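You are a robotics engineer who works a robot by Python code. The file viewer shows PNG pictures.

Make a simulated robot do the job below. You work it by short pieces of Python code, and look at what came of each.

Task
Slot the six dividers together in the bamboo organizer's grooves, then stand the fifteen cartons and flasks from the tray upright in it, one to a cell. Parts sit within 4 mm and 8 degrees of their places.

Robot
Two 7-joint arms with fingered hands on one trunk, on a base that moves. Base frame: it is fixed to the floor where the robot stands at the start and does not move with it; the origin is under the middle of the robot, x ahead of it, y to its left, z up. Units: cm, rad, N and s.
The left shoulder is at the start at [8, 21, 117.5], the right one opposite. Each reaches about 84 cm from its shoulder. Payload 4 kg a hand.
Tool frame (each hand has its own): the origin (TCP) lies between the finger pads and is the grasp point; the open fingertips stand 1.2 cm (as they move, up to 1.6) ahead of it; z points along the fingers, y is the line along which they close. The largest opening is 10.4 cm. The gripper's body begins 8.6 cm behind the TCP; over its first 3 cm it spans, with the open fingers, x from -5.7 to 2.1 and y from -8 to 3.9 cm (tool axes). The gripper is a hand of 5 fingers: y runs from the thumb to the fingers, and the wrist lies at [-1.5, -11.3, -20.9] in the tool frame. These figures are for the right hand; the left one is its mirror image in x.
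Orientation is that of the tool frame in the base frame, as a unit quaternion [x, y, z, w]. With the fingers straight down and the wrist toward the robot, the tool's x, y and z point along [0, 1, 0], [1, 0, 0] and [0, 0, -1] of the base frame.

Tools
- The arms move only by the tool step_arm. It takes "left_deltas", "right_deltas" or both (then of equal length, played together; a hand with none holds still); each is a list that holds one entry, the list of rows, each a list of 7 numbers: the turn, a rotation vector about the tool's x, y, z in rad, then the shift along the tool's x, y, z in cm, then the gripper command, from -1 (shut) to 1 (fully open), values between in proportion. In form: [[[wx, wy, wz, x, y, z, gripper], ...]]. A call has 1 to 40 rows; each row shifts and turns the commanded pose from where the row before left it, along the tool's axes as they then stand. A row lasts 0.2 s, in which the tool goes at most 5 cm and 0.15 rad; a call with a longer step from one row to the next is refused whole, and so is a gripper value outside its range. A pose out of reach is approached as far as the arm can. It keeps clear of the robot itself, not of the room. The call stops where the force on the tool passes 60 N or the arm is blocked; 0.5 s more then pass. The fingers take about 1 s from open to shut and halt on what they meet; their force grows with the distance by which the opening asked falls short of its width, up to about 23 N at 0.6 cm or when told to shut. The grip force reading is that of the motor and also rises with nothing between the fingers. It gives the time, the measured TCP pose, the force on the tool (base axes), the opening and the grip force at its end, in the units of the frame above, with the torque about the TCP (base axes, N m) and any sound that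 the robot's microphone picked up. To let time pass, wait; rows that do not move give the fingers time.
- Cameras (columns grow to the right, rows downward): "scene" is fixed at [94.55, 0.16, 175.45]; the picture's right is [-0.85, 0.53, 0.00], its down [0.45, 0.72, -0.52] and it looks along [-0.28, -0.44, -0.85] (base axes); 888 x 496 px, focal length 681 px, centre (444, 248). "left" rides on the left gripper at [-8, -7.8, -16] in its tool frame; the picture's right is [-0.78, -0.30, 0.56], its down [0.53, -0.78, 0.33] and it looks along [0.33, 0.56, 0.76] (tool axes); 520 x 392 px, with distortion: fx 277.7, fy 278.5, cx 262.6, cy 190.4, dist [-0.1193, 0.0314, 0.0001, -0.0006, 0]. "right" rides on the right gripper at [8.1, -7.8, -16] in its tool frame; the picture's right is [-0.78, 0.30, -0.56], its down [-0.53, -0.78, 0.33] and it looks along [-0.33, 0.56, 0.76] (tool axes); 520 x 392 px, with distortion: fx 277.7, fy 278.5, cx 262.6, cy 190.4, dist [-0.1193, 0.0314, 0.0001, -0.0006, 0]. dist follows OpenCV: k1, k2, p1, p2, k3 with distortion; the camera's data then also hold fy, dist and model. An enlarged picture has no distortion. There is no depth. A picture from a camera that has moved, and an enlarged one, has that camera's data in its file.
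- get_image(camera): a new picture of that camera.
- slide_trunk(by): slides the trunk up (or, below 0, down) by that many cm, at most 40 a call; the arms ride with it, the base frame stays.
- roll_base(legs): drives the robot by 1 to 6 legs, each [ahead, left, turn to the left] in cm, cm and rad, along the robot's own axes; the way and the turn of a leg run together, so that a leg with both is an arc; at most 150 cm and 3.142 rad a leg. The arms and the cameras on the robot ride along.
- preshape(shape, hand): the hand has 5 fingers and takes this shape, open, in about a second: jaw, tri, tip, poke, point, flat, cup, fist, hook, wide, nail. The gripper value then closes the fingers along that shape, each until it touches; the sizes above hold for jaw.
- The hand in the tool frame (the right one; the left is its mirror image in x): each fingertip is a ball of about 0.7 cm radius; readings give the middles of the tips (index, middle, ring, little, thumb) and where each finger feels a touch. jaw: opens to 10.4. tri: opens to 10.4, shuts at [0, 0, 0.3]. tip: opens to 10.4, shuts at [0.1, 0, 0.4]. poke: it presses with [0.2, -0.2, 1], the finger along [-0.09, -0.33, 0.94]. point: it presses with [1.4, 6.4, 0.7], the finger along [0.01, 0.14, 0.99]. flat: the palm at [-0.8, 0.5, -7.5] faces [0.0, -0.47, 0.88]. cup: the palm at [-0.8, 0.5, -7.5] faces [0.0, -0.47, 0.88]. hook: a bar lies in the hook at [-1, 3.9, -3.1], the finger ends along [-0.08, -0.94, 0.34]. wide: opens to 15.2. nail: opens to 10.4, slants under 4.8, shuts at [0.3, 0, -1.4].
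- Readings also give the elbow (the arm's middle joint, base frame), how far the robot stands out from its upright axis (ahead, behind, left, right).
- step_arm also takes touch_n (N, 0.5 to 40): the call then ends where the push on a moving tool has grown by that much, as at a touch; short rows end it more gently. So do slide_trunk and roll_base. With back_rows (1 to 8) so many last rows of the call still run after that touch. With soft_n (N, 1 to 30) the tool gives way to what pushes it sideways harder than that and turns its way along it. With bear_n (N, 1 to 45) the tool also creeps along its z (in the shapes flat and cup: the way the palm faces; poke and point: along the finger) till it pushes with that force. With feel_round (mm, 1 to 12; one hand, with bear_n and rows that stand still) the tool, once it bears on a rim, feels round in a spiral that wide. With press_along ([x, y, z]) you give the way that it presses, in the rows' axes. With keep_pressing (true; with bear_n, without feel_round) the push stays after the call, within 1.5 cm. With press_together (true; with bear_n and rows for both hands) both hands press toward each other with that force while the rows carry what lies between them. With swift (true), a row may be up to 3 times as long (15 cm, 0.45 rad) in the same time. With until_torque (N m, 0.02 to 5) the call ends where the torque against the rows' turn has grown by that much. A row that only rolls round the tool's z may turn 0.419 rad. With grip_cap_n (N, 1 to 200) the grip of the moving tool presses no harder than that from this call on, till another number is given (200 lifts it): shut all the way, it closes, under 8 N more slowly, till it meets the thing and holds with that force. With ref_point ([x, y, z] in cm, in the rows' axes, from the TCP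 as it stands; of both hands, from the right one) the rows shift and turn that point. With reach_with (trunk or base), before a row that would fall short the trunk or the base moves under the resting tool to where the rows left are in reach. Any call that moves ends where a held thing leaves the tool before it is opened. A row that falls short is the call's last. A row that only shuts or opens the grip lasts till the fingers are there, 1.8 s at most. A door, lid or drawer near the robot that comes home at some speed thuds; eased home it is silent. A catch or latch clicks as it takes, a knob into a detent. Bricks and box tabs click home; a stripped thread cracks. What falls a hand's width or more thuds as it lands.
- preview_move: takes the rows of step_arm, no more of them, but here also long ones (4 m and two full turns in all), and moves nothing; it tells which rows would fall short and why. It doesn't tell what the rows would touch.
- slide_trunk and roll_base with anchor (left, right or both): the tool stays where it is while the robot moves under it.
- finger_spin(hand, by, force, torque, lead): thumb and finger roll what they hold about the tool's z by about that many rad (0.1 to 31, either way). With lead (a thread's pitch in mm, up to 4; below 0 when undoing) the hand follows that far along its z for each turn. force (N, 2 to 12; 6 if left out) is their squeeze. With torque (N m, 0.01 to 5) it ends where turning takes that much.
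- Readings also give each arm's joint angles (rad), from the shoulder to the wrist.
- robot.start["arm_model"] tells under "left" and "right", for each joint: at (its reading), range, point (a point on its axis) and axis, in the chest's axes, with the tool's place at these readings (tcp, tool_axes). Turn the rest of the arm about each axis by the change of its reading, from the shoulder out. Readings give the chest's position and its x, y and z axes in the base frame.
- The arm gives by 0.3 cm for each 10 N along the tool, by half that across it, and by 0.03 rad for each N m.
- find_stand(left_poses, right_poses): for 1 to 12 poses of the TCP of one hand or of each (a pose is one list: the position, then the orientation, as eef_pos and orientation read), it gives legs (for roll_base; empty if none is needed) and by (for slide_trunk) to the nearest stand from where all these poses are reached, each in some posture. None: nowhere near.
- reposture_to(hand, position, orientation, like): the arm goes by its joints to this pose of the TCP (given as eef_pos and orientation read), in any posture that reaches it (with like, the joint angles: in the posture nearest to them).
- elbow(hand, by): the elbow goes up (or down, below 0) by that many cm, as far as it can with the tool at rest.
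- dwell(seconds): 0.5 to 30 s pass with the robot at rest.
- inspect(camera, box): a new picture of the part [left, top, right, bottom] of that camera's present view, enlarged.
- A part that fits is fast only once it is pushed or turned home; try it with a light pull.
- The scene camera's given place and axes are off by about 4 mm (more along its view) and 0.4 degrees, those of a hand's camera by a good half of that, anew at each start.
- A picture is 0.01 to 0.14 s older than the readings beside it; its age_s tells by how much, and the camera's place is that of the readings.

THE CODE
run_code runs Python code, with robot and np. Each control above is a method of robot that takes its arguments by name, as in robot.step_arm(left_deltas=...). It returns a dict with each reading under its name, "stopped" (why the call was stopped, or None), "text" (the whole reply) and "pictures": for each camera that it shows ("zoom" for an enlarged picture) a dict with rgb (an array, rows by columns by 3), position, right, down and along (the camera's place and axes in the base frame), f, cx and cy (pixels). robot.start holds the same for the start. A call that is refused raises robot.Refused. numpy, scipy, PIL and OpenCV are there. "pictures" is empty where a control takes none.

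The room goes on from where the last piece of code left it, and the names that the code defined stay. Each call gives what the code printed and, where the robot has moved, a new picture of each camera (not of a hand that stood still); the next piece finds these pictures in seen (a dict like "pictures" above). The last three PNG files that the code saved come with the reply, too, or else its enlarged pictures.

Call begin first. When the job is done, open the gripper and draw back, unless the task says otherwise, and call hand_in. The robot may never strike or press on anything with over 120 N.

Request:
begin()

```text
The code runs in /workdir/runs/start0.
time_s: 0.0
left_eef_pos: [42.19, -6.54, 110.37]
left_orientation: [0.707, 0.707, 0.0, -0.001]
left_contact_force: [-0.3, -0.4, 1.0]
left_torque: [-0.01, -0.02, 0.01]
left_gripper_width: 10.37
left_grip_force: 0.0
left_shape: jaw
left_fingertips: [[-0.61, 5.82, 0.32], [1.09, 5.94, 0.28], [2.73, 5.99, 0.0], [4.26, 5.61, -1.86], [-0.08, -5.89, 0.19]]
left_joint angles: [-1.171, 1.175, 0.408, 1.681, -1.011, -2.012, 0.087]
left_elbow: [17.72, -3.92, 104.15]
right_eef_pos: [41.09, -44.2, 105.65]
right_orientation: [0.707, 0.707, 0.001, -0.001]
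right_contact_force: [-0.6, -0.7, -0.1]
right_torque: [0.01, -0.02, 0.01]
right_gripper_width: 10.36
right_grip_force: 0.1
right_shape: jaw
right_fingertips: [[0.58, 5.82, 0.32], [-1.03, 5.83, 0.39], [-2.86, 5.84, 0.01], [-4.3, 5.67, -1.91], [0.03, -5.92, 0.11]]
right_joint angles: [1.166, 0.993, -0.393, 1.812, 0.918, -2.014, -0.136]
right_elbow: [16.76, -43.51, 99.37]
trunk travel left (down, up): [-55.0, 29.0]
robot x, y, heading: [0.12, -0.02, 0.004]
stands out: [49.9, 27.0, 29.2, 50.8]
chest position: [0.15, -0.14, 117.53]
chest axes: [[1.0, 0.0, -0.002], [0.0, 1.0, 0.002], [0.002, -0.002, 1.0]]
at 0 s; pictures: scene, right, left
```

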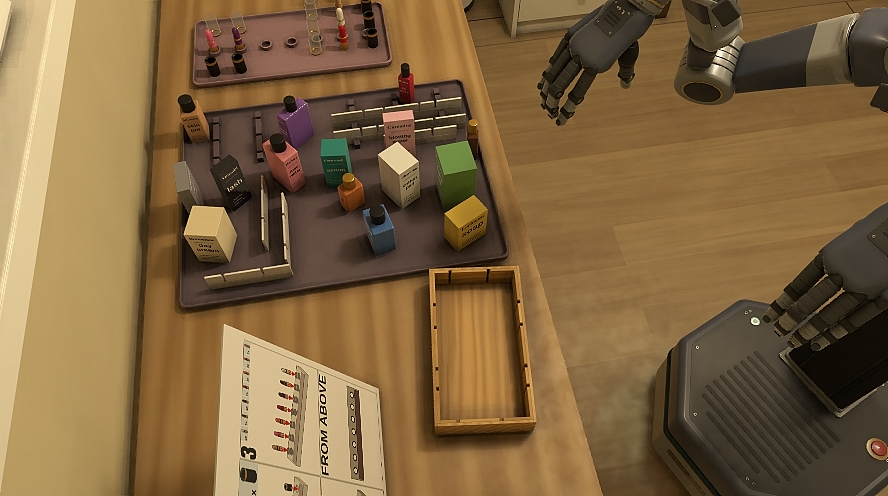

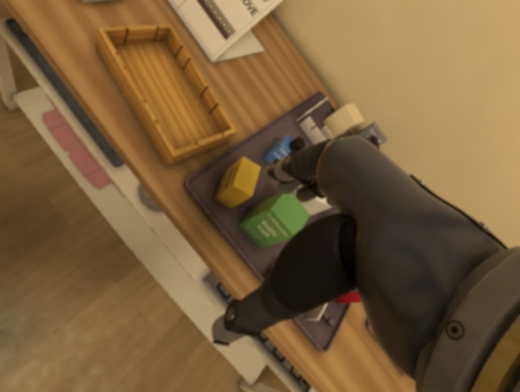

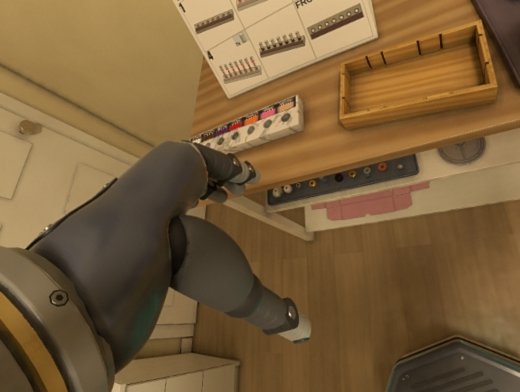

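```python
import time
print(robot.start.keys())
for k,v in robot.start['pictures'].items():
    print(k, {a:b for a,b in v.items() if a!='rgb'})
print(robot.start['arm_model'])
r=robot.inspect(camera='scene', box=[170,70,350,320])
print(r['text'])
r=robot.inspect(camera='scene', box=[320,50,520,270])
r=robot.inspect(camera='scene', box=[400,250,560,450])
```

```text
dict_keys(['stopped', 'text', 'time_s', 'left_eef_pos', 'left_orientation', 'left_contact_force', 'left_torque', 'left_gripper_width', 'left_grip_force', 'left_shape', 'left_fingertips', 'left_joint angles', 'left_elbow', 'right_eef_pos', 'right_orientation', 'right_contact_force', 'right_torque', 'right_gripper_width', 'right_grip_force', 'right_shape', 'right_fingertips', 'right_joint angles', 'right_elbow', 'trunk travel left (down, up)', 'robot x, y, heading', 'stands out', 'chest position', 'chest axes', 'pictures', 'arm_model'])
scene {'position': array([9.4550e+01, 1.6000e-01, 1.7545e+02]), 'right': array([-0.8461,  0.533 ,  0.    ]), 'down': array([ 0.4542,  0.721 , -0.5233]), 'along': array([-0.2789, -0.4428, -0.8521]), 'f': 681.4, 'cx': 444.0, 'cy': 248.0, 'age_s': 0.034}
right {'position': array([ 33.37, -36.2 , 121.52]), 'right': array([ 0.2961, -0.7771,  0.5554]), 'down': array([-0.7765, -0.5344, -0.3337]), 'along': array([ 0.5562, -0.3325, -0.7616]), 'f': 277.7, 'cx': 262.6, 'cy': 190.4, 'fy': 278.5, 'dist': array([-1.193e-01,  3.140e-02,  1.000e-04, -6.000e-04,  0.000e+00]), 'model': 'radial', 'age_s': 0.019}
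left {'position': array([ 34.5 , -14.4 , 126.18]), 'right': array([-0.2968, -0.7751, -0.5577]), 'down': array([-0.7774,  0.5353, -0.3302]), 'along': array([ 0.5545,  0.3356, -0.7614]), 'f': 277.7, 'cx': 262.6, 'cy': 190.4, 'fy': 278.5, 'dist': array([-1.193e-01,  3.140e-02,  1.000e-04, -6.000e-04,  0.000e+00]), 'model': 'radial', 'age_s': 0.032}
{'left': {'at': [-1.17181, 1.17513, 0.40823, 1.6811, -1.01072, -2.01306, 0.08639], 'range': [[-1.8675, 1.8675], [-1.15192, 2.16421], [-2.56563, 2.56563], [0.03491, 2.56563], [-2.86234, 2.86234], [-2.00713, 2.00713], [-3.00197, 3.00197]], 'point': [[7.75, 21.25, 6.98], [7.77, 21.23, -0.02], [11.0, 13.57, -3.46], [17.54, -3.96, -13.2], [21.12, -2.95, -4.13], [30.48, -4.49, 13.93], [34.71, -4.51, 8.35]], 'axis': [[-0.002, 0.002, 1.0], [-0.9215, -0.3884, -0.0011], [-0.3592, 0.851, 0.3831], [-0.787, -0.4968, 0.3657], [-0.459, 0.0754, -0.8852], [-0.0688, -0.9964, -0.0492], [-0.6041, 0.0024, 0.7969]], 'slides': [False, False, False, False, False, False, False], 'tcp': [41.89, -6.05, -6.96], 'tool_axes': [[0.0001, 1.0, -0.0029], [1.0, -0.0001, 0.0029], [0.0029, -0.0029, -1.0]]}, 'right': {'at': [1.16675, 0.99239, -0.39305, 1.81165, 0.91769, -2.01359, -0.13526], 'range': [[-1.8675, 1.8675], [-1.15192, 2.16421], [-2.56563, 2.56563], [0.03491, 2.56563], [-2.86234, 2.86234], [-2.00713, 2.00713], [-3.00197, 3.00197]], 'point': [[7.75, -20.75, 7.07], [7.77, -20.77, 0.07], [10.74, -27.71, -4.83], [16.58, -43.27, -17.82], [20.04, -42.77, -8.66], [29.31, -45.21, 9.35], [33.54, -45.22, 3.77]], 'axis': [[0.002, -0.002, -1.0], [-0.9194, -0.3932, -0.0011], [0.3303, -0.771, -0.5445], [-0.7677, -0.5551, 0.3203], [0.4545, -0.1193, 0.8827], [-0.1076, -0.9911, -0.0785], [0.6041, -0.0024, -0.7969]], 'slides': [False, False, False, False, False, False, False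], 'tcp': [40.72, -43.77, -11.54], 'tool_axes': [[0.0001, 1.0, -0.003], [1.0, -0.0001, 0.0029], [0.0029, -0.003, -1.0]]}}
1.98 times; it has an f, cx and cy of its own
at 0 s; pictures: 002_zoom.png, 003_zoom.png, 004_zoom.png
```

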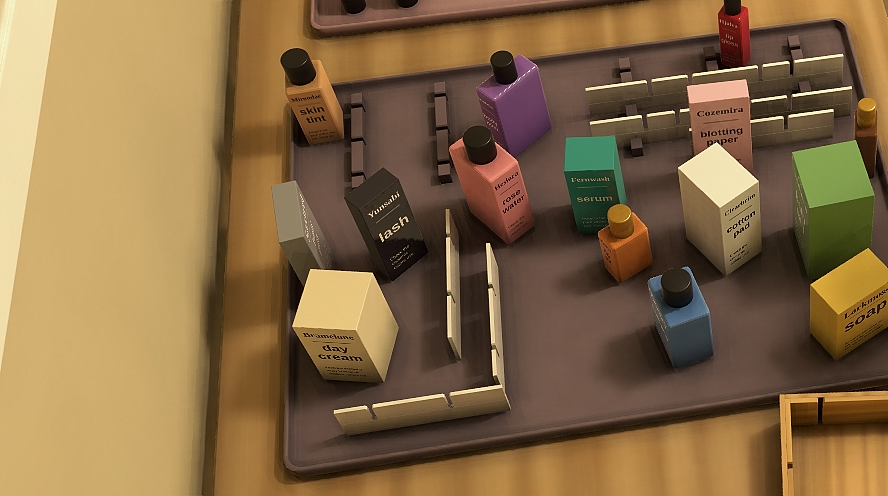

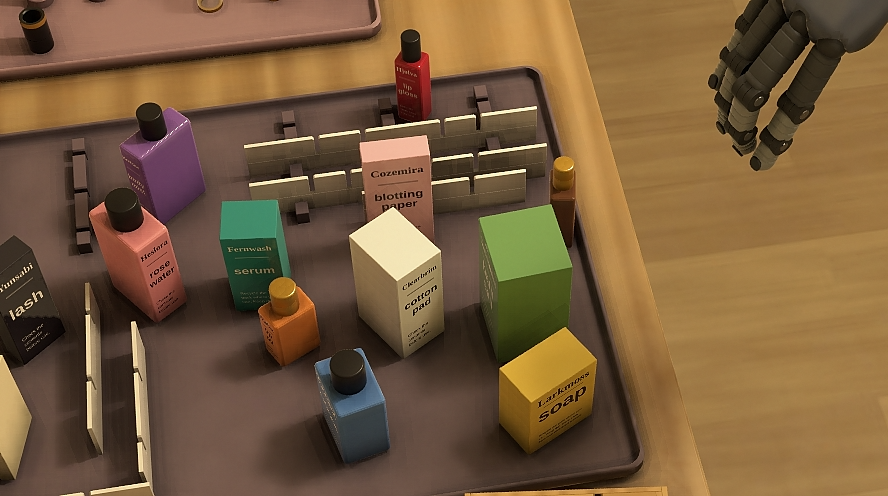

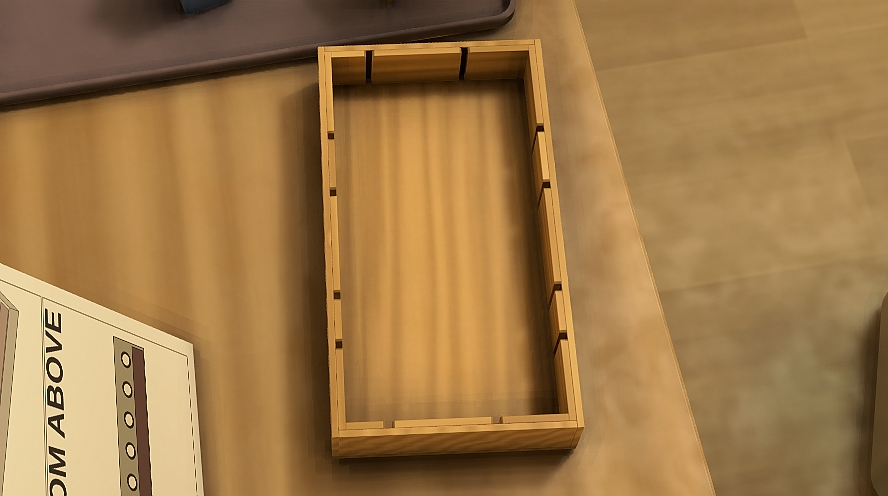

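```python
r=robot.inspect(camera='scene', box=[325,75,475,159])
print(r['text'], {a:b for a,b in r['pictures']['zoom'].items() if a!='rgb'}, r['pictures']['zoom']['rgb'].shape)
r=robot.inspect(camera='scene', box=[180,165,330,300])
r=robot.inspect(camera='scene', box=[170,85,320,175])
```

```text
5.90 times; it has an f, cx and cy of its own {'position': array([9.4550e+01, 1.6000e-01, 1.7545e+02]), 'right': array([-0.8461,  0.533 ,  0.    ]), 'down': array([ 0.4542,  0.721 , -0.5233]), 'along': array([-0.2789, -0.4428, -0.8521]), 'f': 4023.4, 'cx': 703.8, 'cy': 1021.5, 'age_s': 0.034} (496, 888, 3)
at 0 s; pictures: 005_zoom.png, 006_zoom.png, 007_zoom.png
```

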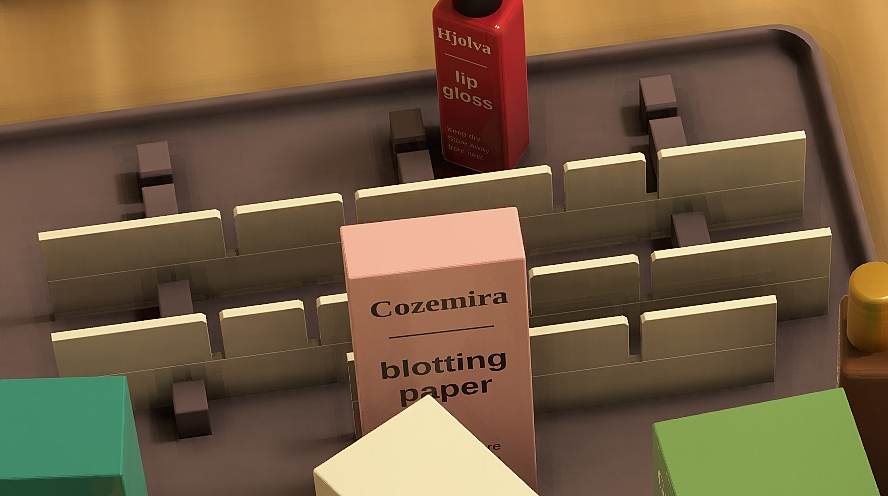

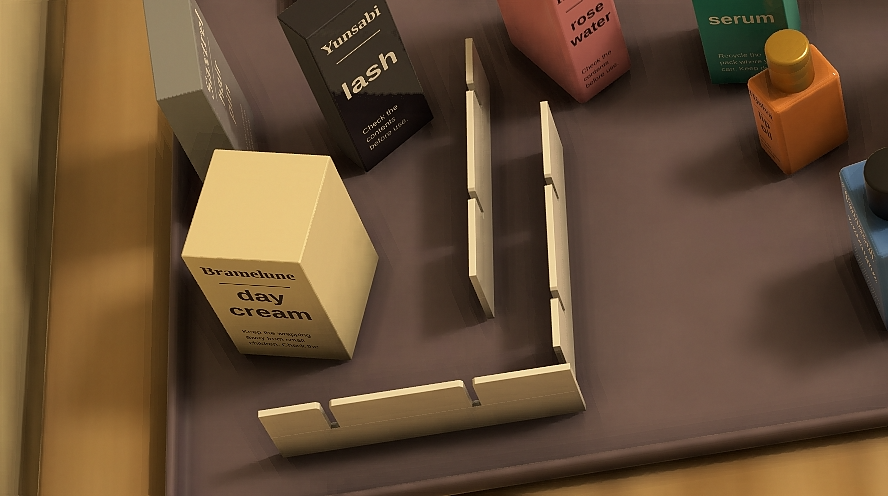

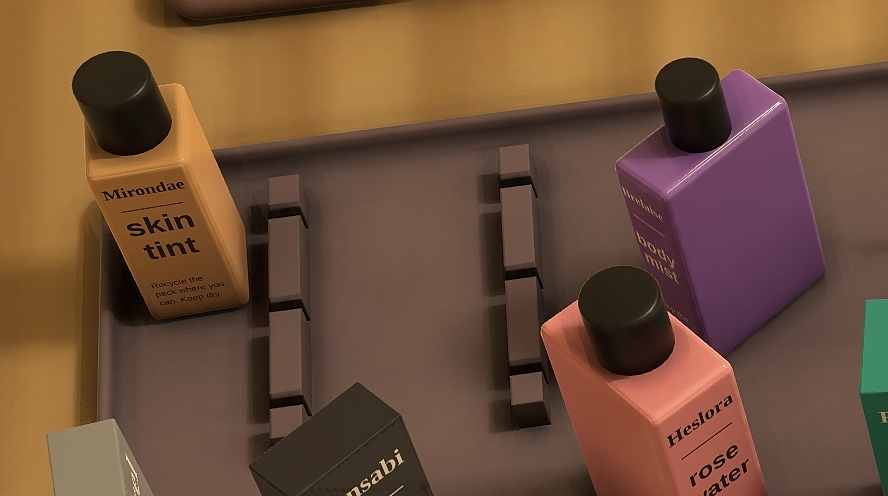

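```python
import cv2, os, pickle
from scipy.spatial.transform import Rotation as Rot
from scipy.optimize import least_squares
from PIL import Image, ImageDraw
np.set_printoptions(precision=3, suppress=True, linewidth=150)
def camR(c):
    R=np.array([c['right'],c['down'],c['along']],float).T
    u,s,vt=np.linalg.svd(R); return u@vt
def Kd(c):
    K=np.array([[c['f'],0,c['cx']],[0,c.get('fy',c['f']),c['cy']],[0,0,1.]])
    d=np.array(c.get('dist',np.zeros(5)),float)
    return K,d
def ray(c,uv):
    K,d=Kd(c)
    p=cv2.undistortPointsIter(np.array(uv,float).reshape(-1,1,2),K,d,None,None,(3,50,1e-9)).reshape(-1,2)
    v=np.c_[p,np.ones(len(p))]@camR(c).T
    v/=np.linalg.norm(v,axis=1)[:,None]
    return v[0] if np.ndim(uv)==1 else v
def proj(c,P):
    K,d=Kd(c); P=np.array(P,float)
    q=(P.reshape(-1,3)-np.array(c['position']))@camR(c)
    uv=cv2.projectPoints(q,np.zeros(3),np.zeros(3),K,d)[0].reshape(-1,2)
    return uv[0] if P.ndim==1 else uv
def onz(c,uv,z):
    v=ray(c,uv); o=np.array(c['position'])
    t=(z-o[2])/v[...,2]
    return o+v*np.asarray(t)[...,None]
def tri(*obs):
    A=np.zeros((3,3));b=np.zeros(3);L=[]
    for c,uv in obs:
        v=ray(c,uv);o=np.array(c['position']);M=np.eye(3)-np.outer(v,v);A+=M;b+=M@o;L.append((M,o))
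    P=np.linalg.solve(A,b)
    return P,[round(float(np.linalg.norm(M@(P-o))),2) for M,o in L]
Z={}
def zoom(cam,box,name=None):
    r=robot.inspect(camera=cam,box=[int(round(b)) for b in box]); c=r['pictures']['zoom']
    if name: Z[name]=c
    return c
def save(img,name):
    Image.fromarray(np.asarray(img).astype(np.uint8)).save(name)
S0=robot.start['pictures']
a=zoom('scene',[400,250,560,450],'org_s')
b=zoom('right',[80,10,260,180],'org_r')
c=zoom('left',[325,5,515,145],'org_l')
for k in Z: print(k,Z[k]['rgb'].shape,{a:b for a,b in Z[k].items() if a!='rgb'})
```

```text
org_s (496, 888, 3) {'position': array([ 94.55,   0.16, 175.45]), 'right': array([-0.846,  0.533,  0.   ]), 'down': array([ 0.454,  0.721, -0.523]), 'along': array([-0.279, -0.443, -0.852]), 'f': 1689.8, 'cx': 354.7, 'cy': -5.0, 'age_s': 0.034}
org_r (392, 520, 3) {'position': array([ 33.37, -36.2 , 121.52]), 'right': array([ 0.296, -0.777,  0.555]), 'down': array([-0.776, -0.534, -0.334]), 'along': array([ 0.556, -0.333, -0.762]), 'f': 581.5, 'cx': 472.2, 'cy': 413.2, 'age_s': 0.019}
org_l (392, 520, 3) {'position': array([ 34.5 , -14.4 , 126.18]), 'right': array([-0.297, -0.775, -0.558]), 'down': array([-0.777,  0.535, -0.33 ]), 'along': array([ 0.554,  0.336, -0.761]), 'f': 651.5, 'cx': -147.9, 'cy': 493.7, 'age_s': 0.032}
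at 0 s; pictures: 008_zoom.png, 009_zoom.png, 010_zoom.png
```

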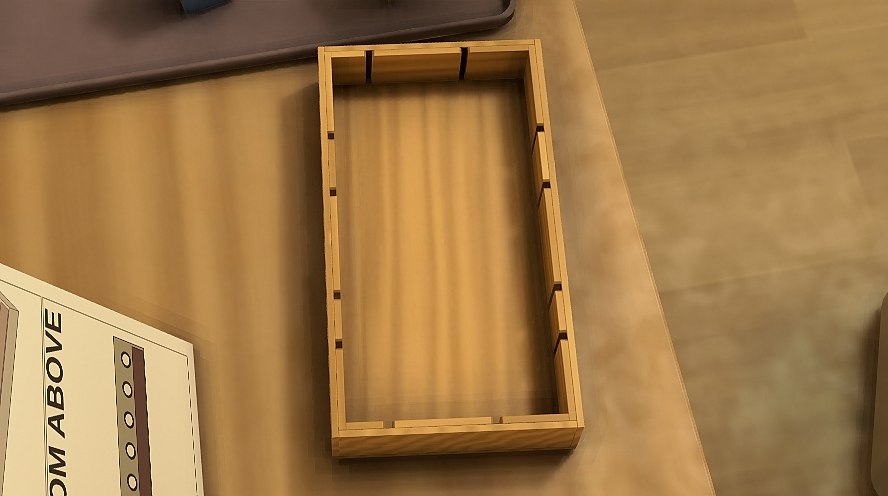

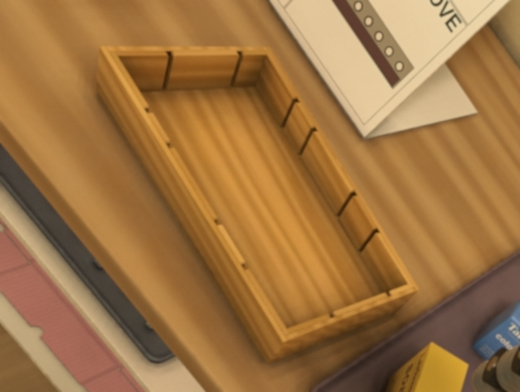

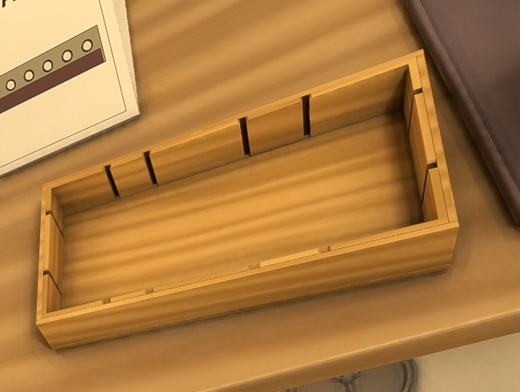

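```python
pts={'A':[(318,46),(417,289),(423,49)],'B':[(540,39),(281,342),(459,226)],'C':[(584,428),(99,47),(37,323)],'D':[(332,437),(269,47),(43,185)]}
P={}
for k,v in pts.items():
    P[k],e=tri((Z['org_s'],v[0]),(Z['org_r'],v[1]),(Z['org_l'],v[2])); print(k,P[k],e)
for a,b in ['AB','BC','CD','DA']: 
    d=P[b]-P[a]; print(a,b,np.linalg.norm(d),np.degrees(np.arctan2(d[1],d[0])))
print(tri((Z['org_s'],(576,448)),(Z['org_l'],(52,349))))
print(tri((Z['org_r'],(272,361)),(Z['org_l'],(450,268))))
```

```text
A [ 68.616 -44.13   84.077] [1.13, 0.64, 0.49]
B [ 56.557 -37.243  84.12 ] [1.09, 0.6, 0.51]
C [ 68.59  -16.084  84.315] [0.97, 0.51, 0.48]
D [ 80.597 -22.896  84.193] [1.06, 0.5, 0.59]
A B 13.88676601753249 150.26789587613584
B C 24.34124941810428 60.37327816981027
C D 13.805257660403162 -29.568684687611583
D A 24.380408399466422 -119.43411030974299
(array([ 68.74 , -16.301,  80.196]), [0.78, 0.78])
(array([ 56.788, -36.929,  79.837]), [0.22, 0.22])
at 0 s; pictures: none, as the robot has not moved
```

```python
def ortho(c,z,x0,x1,y0,y1,s=8,grid=10):
    # picture: up = +x, left = +y
    xs=np.arange(x1,x0,-1/s); ys=np.arange(y1,y0,-1/s)
    X,Y=np.meshgrid(xs,ys,indexing='ij')
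    uv=proj(c,np.c_[X.ravel(),Y.ravel(),np.full(X.size,z)]).reshape(*X.shape,2).astype(np.float32)
    im=cv2.remap(c['rgb'],uv[...,0],uv[...,1],cv2.INTER_CUBIC)
    if grid:
        for x in np.arange(np.ceil(x0/grid)*grid,x1,grid):
            r=int((x1-x)*s); cv2.line(im,(0,r),(im.shape[1],r),(0,255,255),1); cv2.putText(im,'%g'%x,(2,r-2),0,0.45,(255,255,255),1)
        for y in np.arange(np.ceil(y0/grid)*grid,y1,grid):
            r=int((y1-y)*s); cv2.line(im,(r,0),(r,im.shape[0]),(0,255,255),1); cv2.putText(im,'%g'%y,(r+2,12),0,0.45,(255,255,255),1)
    return im
save(ortho(S0['scene'],80.3,10,120,-120,15,s=8),'top.png')
```

```text
at 0 s; pictures: top.png
```

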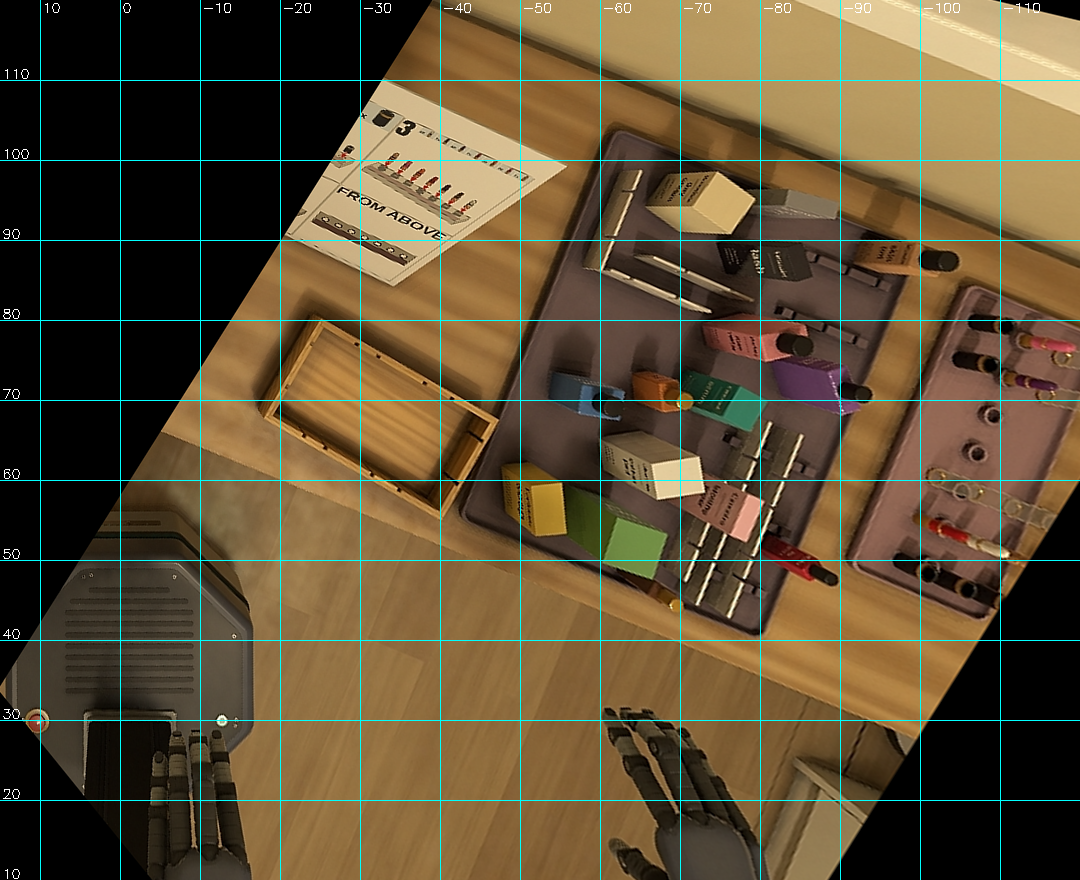

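```python
ST=dict(robot.start)
GR={'left':1.0,'right':1.0}
def upd(r):
    for k,v in r.items():
        if k!='pictures': ST[k]=v
    return r
def pose(h):
    return np.array(ST[h+'_eef_pos'],float), Rot.from_quat(ST[h+'_orientation']).as_matrix()
print(type(ST['right_eef_pos']),ST['right_eef_pos'],ST['right_orientation'],repr(ST['right_orientation'][0]))
sc=S0['scene']
e=onz(sc,[(600,495),(460,5)],79.8); print(e, np.degrees(np.arctan2(*(e[0]-e[1])[[1,0]])))
e=onz(sc,[(128,495),(160,5)],79.8); print(e, np.degrees(np.arctan2(*(e[0]-e[1])[[1,0]])))
for z in (20,25,30,35): print(z,onz(sc,[(668,352),(668,430),(742,300),(800,325)],z))
zoom('left',[150,130,520,390]); zoom('scene',[600,250,888,496]); zoom('right',[0,0,330,392])
```

```text
<class 'list'> [41.09, -44.2, 105.65] [0.707, 0.707, 0.001, -0.001] 0.707
[[ 66.274  -5.295  79.8  ]
 [ 28.328 -98.636  79.8  ]] 67.87657516863399
[[ 120.083  -39.191   79.8  ]
 [  81.867 -132.364   79.8  ]] 67.69846468641346
20 [[ 13.2   -26.115  20.   ]
 [ 26.261 -11.594  20.   ]
 [-12.494 -26.793  20.   ]
 [-19.681 -13.973  20.   ]]
25 [[ 15.817 -25.27   25.   ]
 [ 28.457 -11.216  25.   ]
 [ -9.051 -25.926  25.   ]
 [-16.007 -13.518  25.   ]]
30 [[ 18.433 -24.425  30.   ]
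 [ 30.654 -10.838  30.   ]
 [ -5.608 -25.059  30.   ]
 [-12.333 -13.064  30.   ]]
35 [[ 21.05  -23.58   35.   ]
 [ 32.85  -10.46   35.   ]
 [ -2.165 -24.192  35.   ]
 [ -8.658 -12.609  35.   ]]
at 0 s; pictures: 011_zoom.png, 012_zoom.png, 013_zoom.png
```

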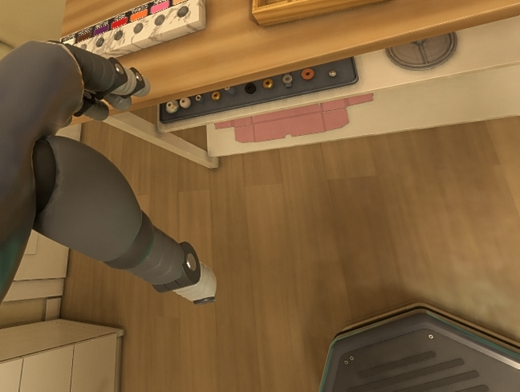

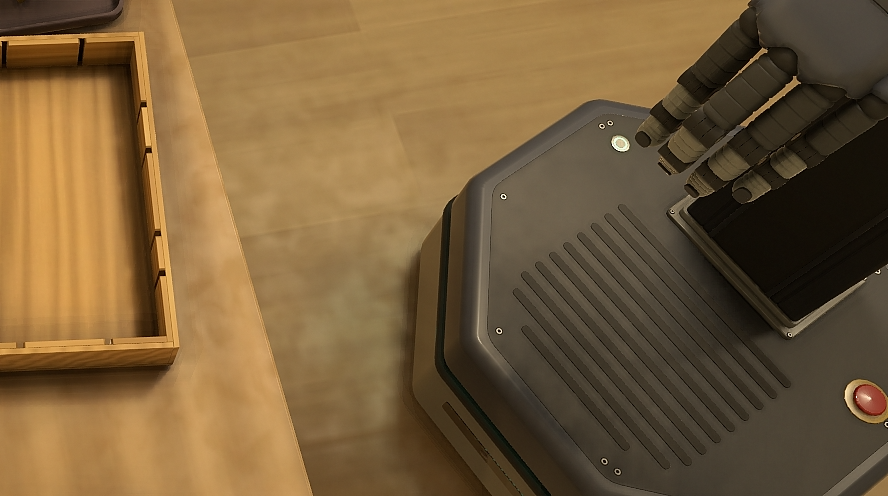

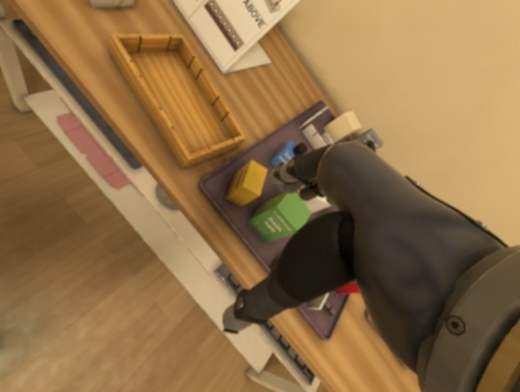

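```python
cl=zoom('left',[150,130,520,390]); cr=zoom('right',[0,0,330,392])
TH=np.radians(-22.2)
RT=Rot.from_euler('z',TH).as_matrix()
def toT(p): return np.asarray(p,float)@RT
def frT(p): return np.asarray(p,float)@RT.T
p,e=tri((cl,(214,155)),(cr,(25,97))); print(p,e,toT(p))
print(toT(onz(cl,[(515,88),(515,118),(220,157)],p[2])))
print(toT(onz(sc,[(600,495),(460,5),(128,495),(160,5)],79.8)))
print('tray',toT(onz(sc,[(181,305),(507,262),(460,80),(185,115)],80.5)))
print({k:toT(v) for k,v in P.items()})

def mkrows(p0,R0,p1,R1,g0,g1=None,ds=4.0,da=0.14,nmin=1):
    if g1 is None: g1=g0
    w=Rot.from_matrix(R0.T@R1).as_rotvec(); d=np.asarray(p1,float)-p0
    n=int(max(nmin,np.ceil(np.linalg.norm(d)/ds-1e-9),np.ceil(np.linalg.norm(w)/da-1e-9)))
    rows=[];R=R0.copy();dR=Rot.from_rotvec(w/n).as_matrix()
    for i in range(n):
        s=R.T@(d/n); rows.append([*map(float,w/n),*map(float,s),float(g0+(g1-g0)*(i+1)/n)]); R=R@dR
    return rows
def brief(h):
    p,R=pose(h)
    return '%s T=%s F=%s w=%.2f gf=%.1f'%(h,np.round(toT(p),2),ST[h+'_contact_force'],ST[h+'_gripper_width'],ST[h+'_grip_force'])
p,R=pose('right')
rows=mkrows(p,R,p+[0,0,8],R@Rot.from_rotvec([0,0,0.28]).as_matrix(),1)
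print(robot.preview_move(right_deltas=[rows])['text'])
r=upd(robot.step_arm(right_deltas=[rows])); print(r['text'])
```

```text
[80.489 18.093 20.421] [0.38, 0.38] [67.686 47.164 20.421]
[[ 73.233 -27.988  20.421]
 [ 66.298 -26.054  20.421]
 [ 66.356  44.932  20.421]]
[[ 63.362  20.139  79.8  ]
 [ 63.497 -80.621  79.8  ]
 [125.99    9.086  79.8  ]
 [125.811 -91.619  79.8  ]]
tray [[119.439 -18.415  80.5  ]
 [ 67.79  -17.17   80.5  ]
 [ 67.709 -58.428  80.5  ]
 [119.697 -58.472  80.5  ]]
{'A': array([ 80.203, -14.932,  84.077]), 'B': array([ 66.436, -13.112,  84.12 ]), 'C': array([69.583, 11.024, 84.315]), 'D': array([83.273,  9.254, 84.193])}
every row is in reach
right fingertips at the last pose, as now bent (base frame): [[46.8, -45.1, 113.4], [46.4, -46.7, 113.3], [45.9, -48.4, 113.7], [45.3, -49.8, 115.6], [35.4, -42.4, 113.5]]
time_s: 1.7
left_eef_pos: [42.19, -6.54, 110.37]
left_orientation: [0.707, 0.707, 0.0, -0.001]
left_contact_force: [0.0, -0.7, -0.3]
left_torque: [0.01, -0.01, -0.04]
left_gripper_width: 10.37
left_grip_force: 0.1
left_shape: jaw
left_fingertips: [[-0.61, 5.82, 0.32], [1.09, 5.94, 0.28], [2.73, 5.99, 0.0], [4.26, 5.61, -1.86], [-0.08, -5.89, 0.19]]
left_joint angles: [-1.173, 1.171, 0.41, 1.682, -1.009, -2.012, 0.087]
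left_elbow: [17.59, -3.83, 103.82]
right_eef_pos: [40.89, -43.91, 114.1]
right_orientation: [0.799, 0.602, -0.001, 0.001]
right_contact_force: [-0.6, -0.3, -0.1]
right_torque: [0.0, -0.01, -0.02]
right_gripper_width: 10.36
right_grip_force: 0.0
right_shape: jaw
right_fingertips: [[0.58, 5.82, 0.32], [-1.03, 5.83, 0.39], [-2.86, 5.84, 0.01], [-4.3, 5.67, -1.91], [0.03, -5.92, 0.11]]
right_joint angles: [1.265, 1.339, -0.548, 1.784, 1.075, -2.021, 0.33]
right_elbow: [15.64, -48.94, 109.05]
right joints allow a turn about the tool's z of: [0.873, -1.745]
trunk travel left (down, up): [-55.0, 29.0]
robot x, y, heading: [0.12, -0.02, 0.004]
stands out: [49.9, 27.0, 29.2, 55.5]
chest position: [0.09, -0.25, 117.55]
chest axes: [[1.0, 0.0, -0.002], [0.0, 1.0, 0.002], [0.002, -0.002, 1.0]]
at 2 s; pictures: scene, right, 014_zoom.png, 015_zoom.png
```

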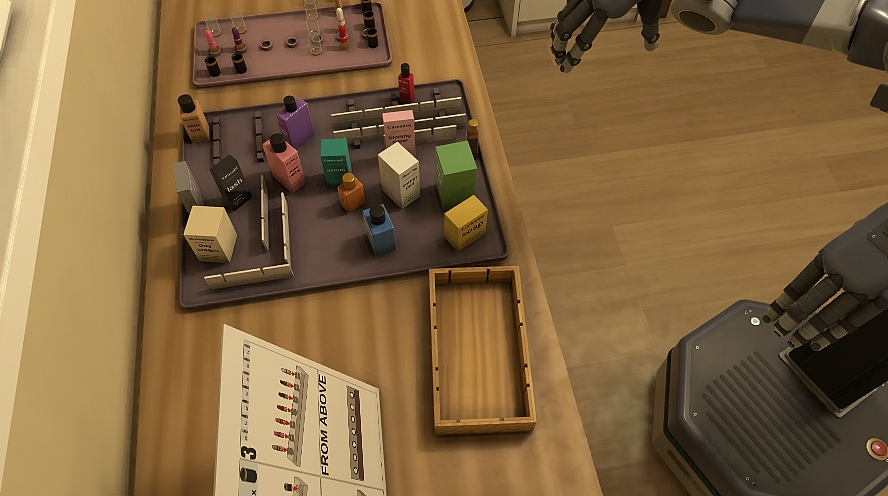

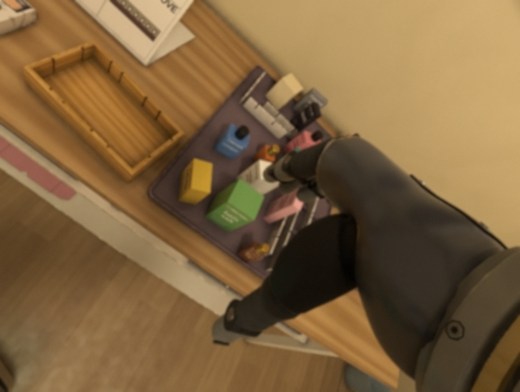

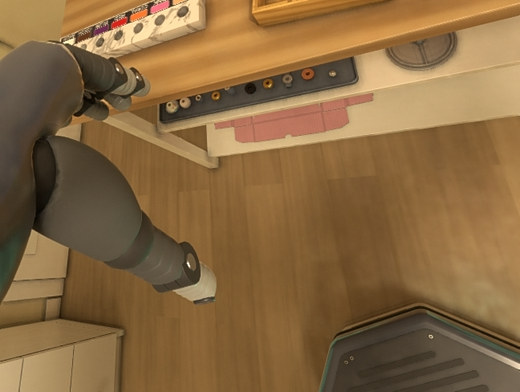

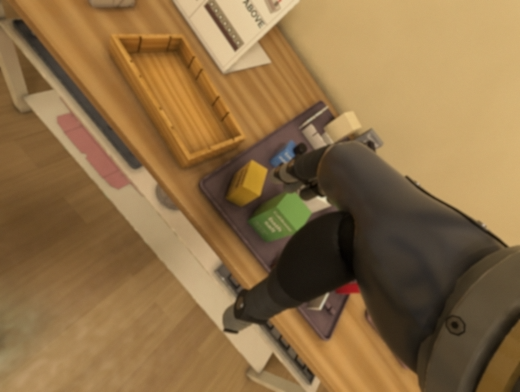

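```python
AM=robot.start['arm_model']
KM={}
for h in AM:
    m=AM[h]; ax=np.array(m['axis']); ax/=np.linalg.norm(ax,axis=1)[:,None]
    u,s,vt=np.linalg.svd(np.array(m['tool_axes']).T)
    KM[h]=dict(at=np.array(m['at']),rng=np.array(m['range']),pt=np.array(m['point']),ax=ax,tcp=np.array(m['tcp']),R=u@vt)
def rod(a,t):
    K=np.array([[0,-a[2],a[1]],[a[2],0,-a[0]],[-a[1],a[0],0]]); return np.eye(3)+np.sin(t)*K+(1-np.cos(t))*K@K
def fk(h,q,full=False):
    m=KM[h]; R=np.eye(3); t=np.zeros(3); pts=[];axs=[]
    for i in range(7):
        pts.append(R@m['pt'][i]+t); axs.append(R@m['ax'][i])
        Ri=rod(m['ax'][i],q[i]-m['at'][i]); ti=m['pt'][i]-Ri@m['pt'][i]
        t=R@ti+t; R=R@Ri
    p=R@m['tcp']+t; Rt=R@m['R']
    return (p,Rt,np.array(pts),np.array(axs)) if full else (p,Rt)
def chest():
    u,s,vt=np.linalg.svd(np.array(ST['chest axes']).T); return np.array(ST['chest position']),u@vt
def ik(h,p,R,q0,it=60,margin=0.03):
    # p,R in chest frame
    m=KM[h]; q=np.array(q0,float); lo=m['rng'][:,0]+margin; hi=m['rng'][:,1]-margin; q=np.clip(q,lo,hi)
    for k in range(it):
        pp,RR,pts,axs=fk(h,q,True)
        e=np.r_[p-pp,20*Rot.from_matrix(R@RR.T).as_rotvec()]
        if np.linalg.norm(e)<0.02: break
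        J=np.r_[np.cross(axs,pp-pts).T,20*axs.T]
        free=np.ones(7,bool)
        for _ in range(3):
            Jf=J*free
            dq=Jf.T@np.linalg.solve(Jf@Jf.T+2.0*np.eye(6),e)
            bad=((q<=lo+1e-6)&(dq<0))|((q>=hi-1e-6)&(dq>0))
            if not bad.any(): break
            free&=~bad
        mx=np.abs(dq).max()
        if mx>0.4: dq*=0.4/mx
        q=np.clip(q+dq,lo,hi)
    return q,np.linalg.norm(e)
for h in ('left','right'):
    cp,cR=chest(); p,R,pts,axs=fk(h,ST[h+'_joint angles'],True); print(cp+cR@p,ST[h+'_eef_pos'],cp+cR@pts[3],ST[h+'_elbow'])
    print(np.linalg.norm(np.diff(np.r_[pts,[p]],axis=0),axis=1))
    p,R,pts,axs=fk(h,np.zeros(7),True); print(np.c_[pts,axs],p,R)
```

```text
[ 41.946  -6.306 110.326] [42.19, -6.54, 110.37] [ 17.55   -4.146 104.197] [17.59, -3.83, 103.82]
[ 7.     8.997 21.094  9.803 20.4    7.002 16.98 ]
[[  7.75   21.25    6.98   -0.002   0.002   1.   ]
 [  7.772  21.239  -0.02   -0.     -1.      0.002]
 [  7.796  21.219  -9.017  -0.002   0.002   1.   ]
 [  5.837  21.179 -30.019  -0.     -1.      0.002]
 [  7.859  21.162 -39.611  -0.002   0.002   1.   ]
 [  7.902  21.122 -60.011  -0.     -1.      0.002]
 [  7.916  21.106 -67.013  -0.002   0.002   1.   ]] [  4.418  19.58  -83.559] [[ 0.     0.8   -0.6  ]
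 [ 1.    -0.001 -0.001]
 [-0.002 -0.6   -0.8  ]]
[ 40.523 -43.753 114.027] [40.89, -43.91, 114.1] [ 15.538 -48.8   109.003] [15.64, -48.94, 109.05]
[ 7.     9.    21.094  9.804 20.402  7.002 16.972]
[[  7.75  -20.75    7.07    0.002  -0.002  -1.   ]
 [  7.772 -20.761   0.07    0.     -1.      0.002]
 [  7.79  -20.782  -8.93    0.002  -0.002  -1.   ]
 [  5.827 -20.818 -29.932   0.     -1.      0.002]
 [  7.845 -20.837 -39.527   0.002  -0.002  -1.   ]
 [  7.888 -20.885 -59.929   0.     -1.      0.002]
 [  7.9   -20.892 -66.931   0.002  -0.002  -1.   ]] [  4.406 -19.429 -83.475] [[-0.     0.8   -0.6  ]
 [ 1.    -0.001 -0.002]
 [-0.002 -0.6   -0.8  ]]
at 2 s; pictures: none, as the robot has not moved
```

```python
r=upd(robot.slide_trunk(by=12)); print(r['stopped'])
def base():
    x,y,t=ST['robot x, y, heading']; return toT([x,y,0])[:2], t-TH
def drive(u,v,th=0.0,**kw):
    b,t=base(); legs=[]
    if abs(t-th)>0.02: legs.append([0,0,float(th-t)]); t=th
    d=np.array([u,v])-b; c,s=np.cos(t),np.sin(t)
    legs.append([float(c*d[0]+s*d[1]),float(-s*d[0]+c*d[1]),0])
    r=upd(robot.roll_base(legs=legs,**kw)); print('drive',r['stopped'],base()); return r
r=drive(30,-15); print(r['text'])
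```

```text
None
drive None (array([ 30.259, -15.658]), np.float64(-0.000536906057258868))
time_s: 7.8
left_eef_pos: [59.11, -47.54, 122.33]
left_orientation: [0.831, 0.557, 0.0, -0.002]
left_contact_force: [0.1, -0.2, 0.1]
left_torque: [0.02, -0.03, -0.03]
left_gripper_width: 10.37
left_grip_force: 0.0
left_shape: jaw
left_fingertips: [[-0.61, 5.82, 0.32], [1.09, 5.94, 0.28], [2.73, 5.99, 0.0], [4.26, 5.61, -1.86], [-0.08, -5.89, 0.19]]
left_joint angles: [-1.169, 1.173, 0.407, 1.682, -1.009, -2.016, 0.086]
left_elbow: [37.38, -35.93, 116.01]
right_eef_pos: [43.59, -81.69, 125.93]
right_orientation: [0.9, 0.437, 0.0, 0.0]
right_contact_force: [-0.4, 0.7, 0.1]
right_torque: [0.01, 0.0, 0.02]
right_gripper_width: 10.36
right_grip_force: 0.0
right_shape: jaw
right_fingertips: [[0.58, 5.82, 0.32], [-1.03, 5.83, 0.39], [-2.86, 5.84, 0.01], [-4.3, 5.67, -1.91], [0.03, -5.92, 0.11]]
right_joint angles: [1.272, 1.346, -0.557, 1.785, 1.087, -2.016, 0.335]
right_elbow: [18.07, -76.57, 121.28]
trunk travel left (down, up): [-67.1, 16.9]
robot x, y, heading: [22.1, -25.93, -0.388]
stands out: [50.0, 27.0, 29.2, 55.7]
chest position: [22.61, -25.88, 129.46]
chest axes: [[0.9254, -0.3791, -0.0022], [0.3791, 0.9254, 0.0023], [0.0012, -0.003, 1.0]]
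at 8 s; pictures: scene, right, left
```

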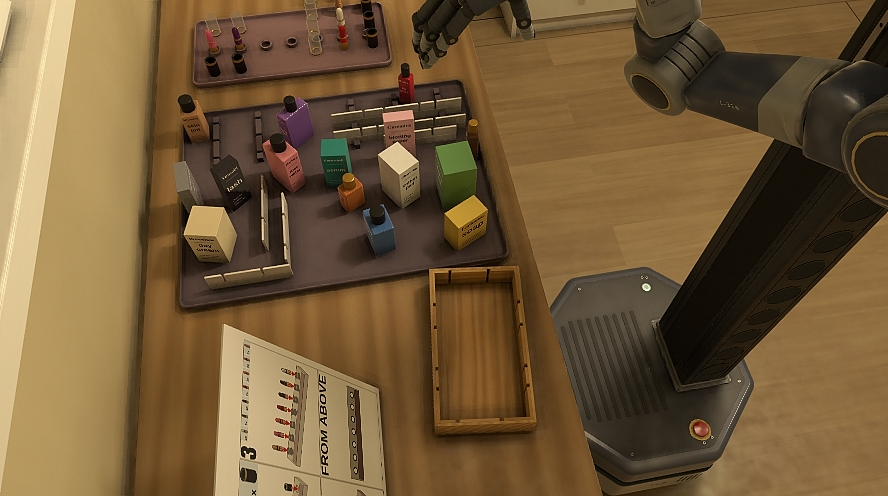

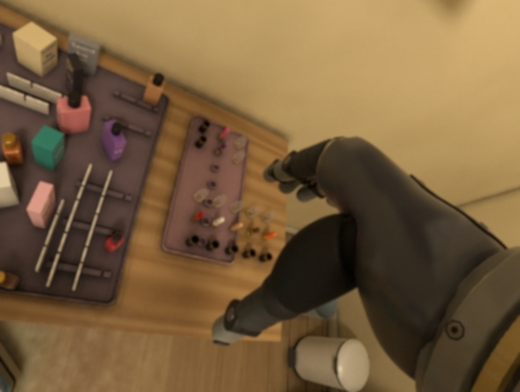

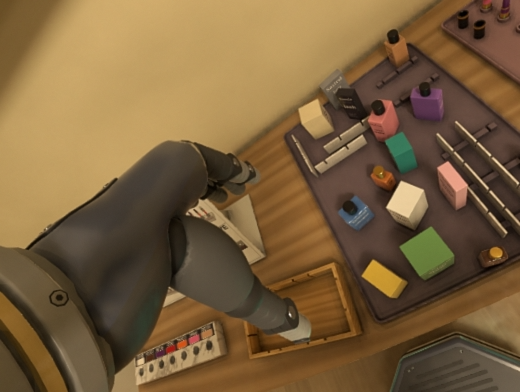

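```python
def camT(c):
    d=dict(c)
    for k in ('position','right','down','along'): d[k]=toT(c[k])
    return d
def poseT(h):
    p,R=pose(h); return toT(p), RT.T@R
def snap(cam,box=None,k=3.0):
    """undistorted mosaic of the box (pixels of the plain view) at k times, camera data in the table frame"""
    W,H=(888,496) if cam=='scene' else (520,392)
    if box is None: box=[0,0,W,H]
    box=[max(0,box[0]),max(0,box[1]),min(W,box[2]),min(H,box[3])]
    tw,th=W/k,H/k
    nx=max(1,int(np.ceil((box[2]-box[0]-tw)/(tw*0.88)-1e-6))+1); ny=max(1,int(np.ceil((box[3]-box[1]-th)/(th*0.88)-1e-6))+1)
    xs=np.linspace(box[0],box[2]-tw,nx) if nx>1 else [np.clip((box[0]+box[2]-tw)/2,0,W-tw)]
    ys=np.linspace(box[1],box[3]-th,ny) if ny>1 else [np.clip((box[1]+box[3]-th)/2,0,H-th)]
    T=[zoom(cam,[x,y,min(W,x+tw),min(H,y+th)]) for y in ys for x in xs]
    if len(T)==1: c=camT(T[0]); c['cam']=cam; c['mask']=np.ones((H,W),bool); return c
    f=float(np.median([t['f'] for t in T]))
    x0=min((0-t['cx'])/t['f'] for t in T); x1=max((W-t['cx'])/t['f'] for t in T)
    y0=min((0-t['cy'])/t['f'] for t in T); y1=max((H-t['cy'])/t['f'] for t in T)
    Wo,Ho=int((x1-x0)*f),int((y1-y0)*f); cx,cy=-x0*f,-y0*f
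    acc=np.zeros((Ho,Wo,3),np.float32); ws=np.zeros((Ho,Wo),np.float32)
    wy=np.minimum(np.arange(H),np.arange(H)[::-1]); wx=np.minimum(np.arange(W),np.arange(W)[::-1])
    wt=(np.minimum.outer(wy,wx).astype(np.float32))**2
    for t in T:
        s=f/t['f']; M=np.array([[s,0,cx-s*t['cx']+0.5*s-0.5],[0,s,cy-s*t['cy']+0.5*s-0.5]])
        w=cv2.warpAffine(wt,M,(Wo,Ho)); acc+=cv2.warpAffine(t['rgb'].astype(np.float32),M,(Wo,Ho),flags=cv2.INTER_CUBIC,borderMode=cv2.BORDER_REPLICATE)*w[...,None]; ws+=w
    c=camT(T[0]); c.update(rgb=np.clip(acc/np.maximum(ws,1e-6)[...,None],0,255).astype(np.uint8),f=f,cx=cx,cy=cy,cam=cam,mask=ws>4)
    return c
V={}
t0=time.time()
V['L1']=snap('left',[240,20,520,392],3); print(time.time()-t0,V['L1']['rgb'].shape)
V['S1']=snap('scene',[165,55,555,445],4); print(time.time()-t0,V['S1']['rgb'].shape)
V['R1']=snap('right',[0,0,180,330],3)
save(V['L1']['rgb'],'a.png'); save(V['S1']['rgb'],'b.png'); save(V['R1']['rgb'],'c.png')
```

```text
5.371570587158203 (1094, 834, 3)
13.602804183959961 (1559, 1560, 3)
at 8 s; pictures: a.png, b.png, c.png
```

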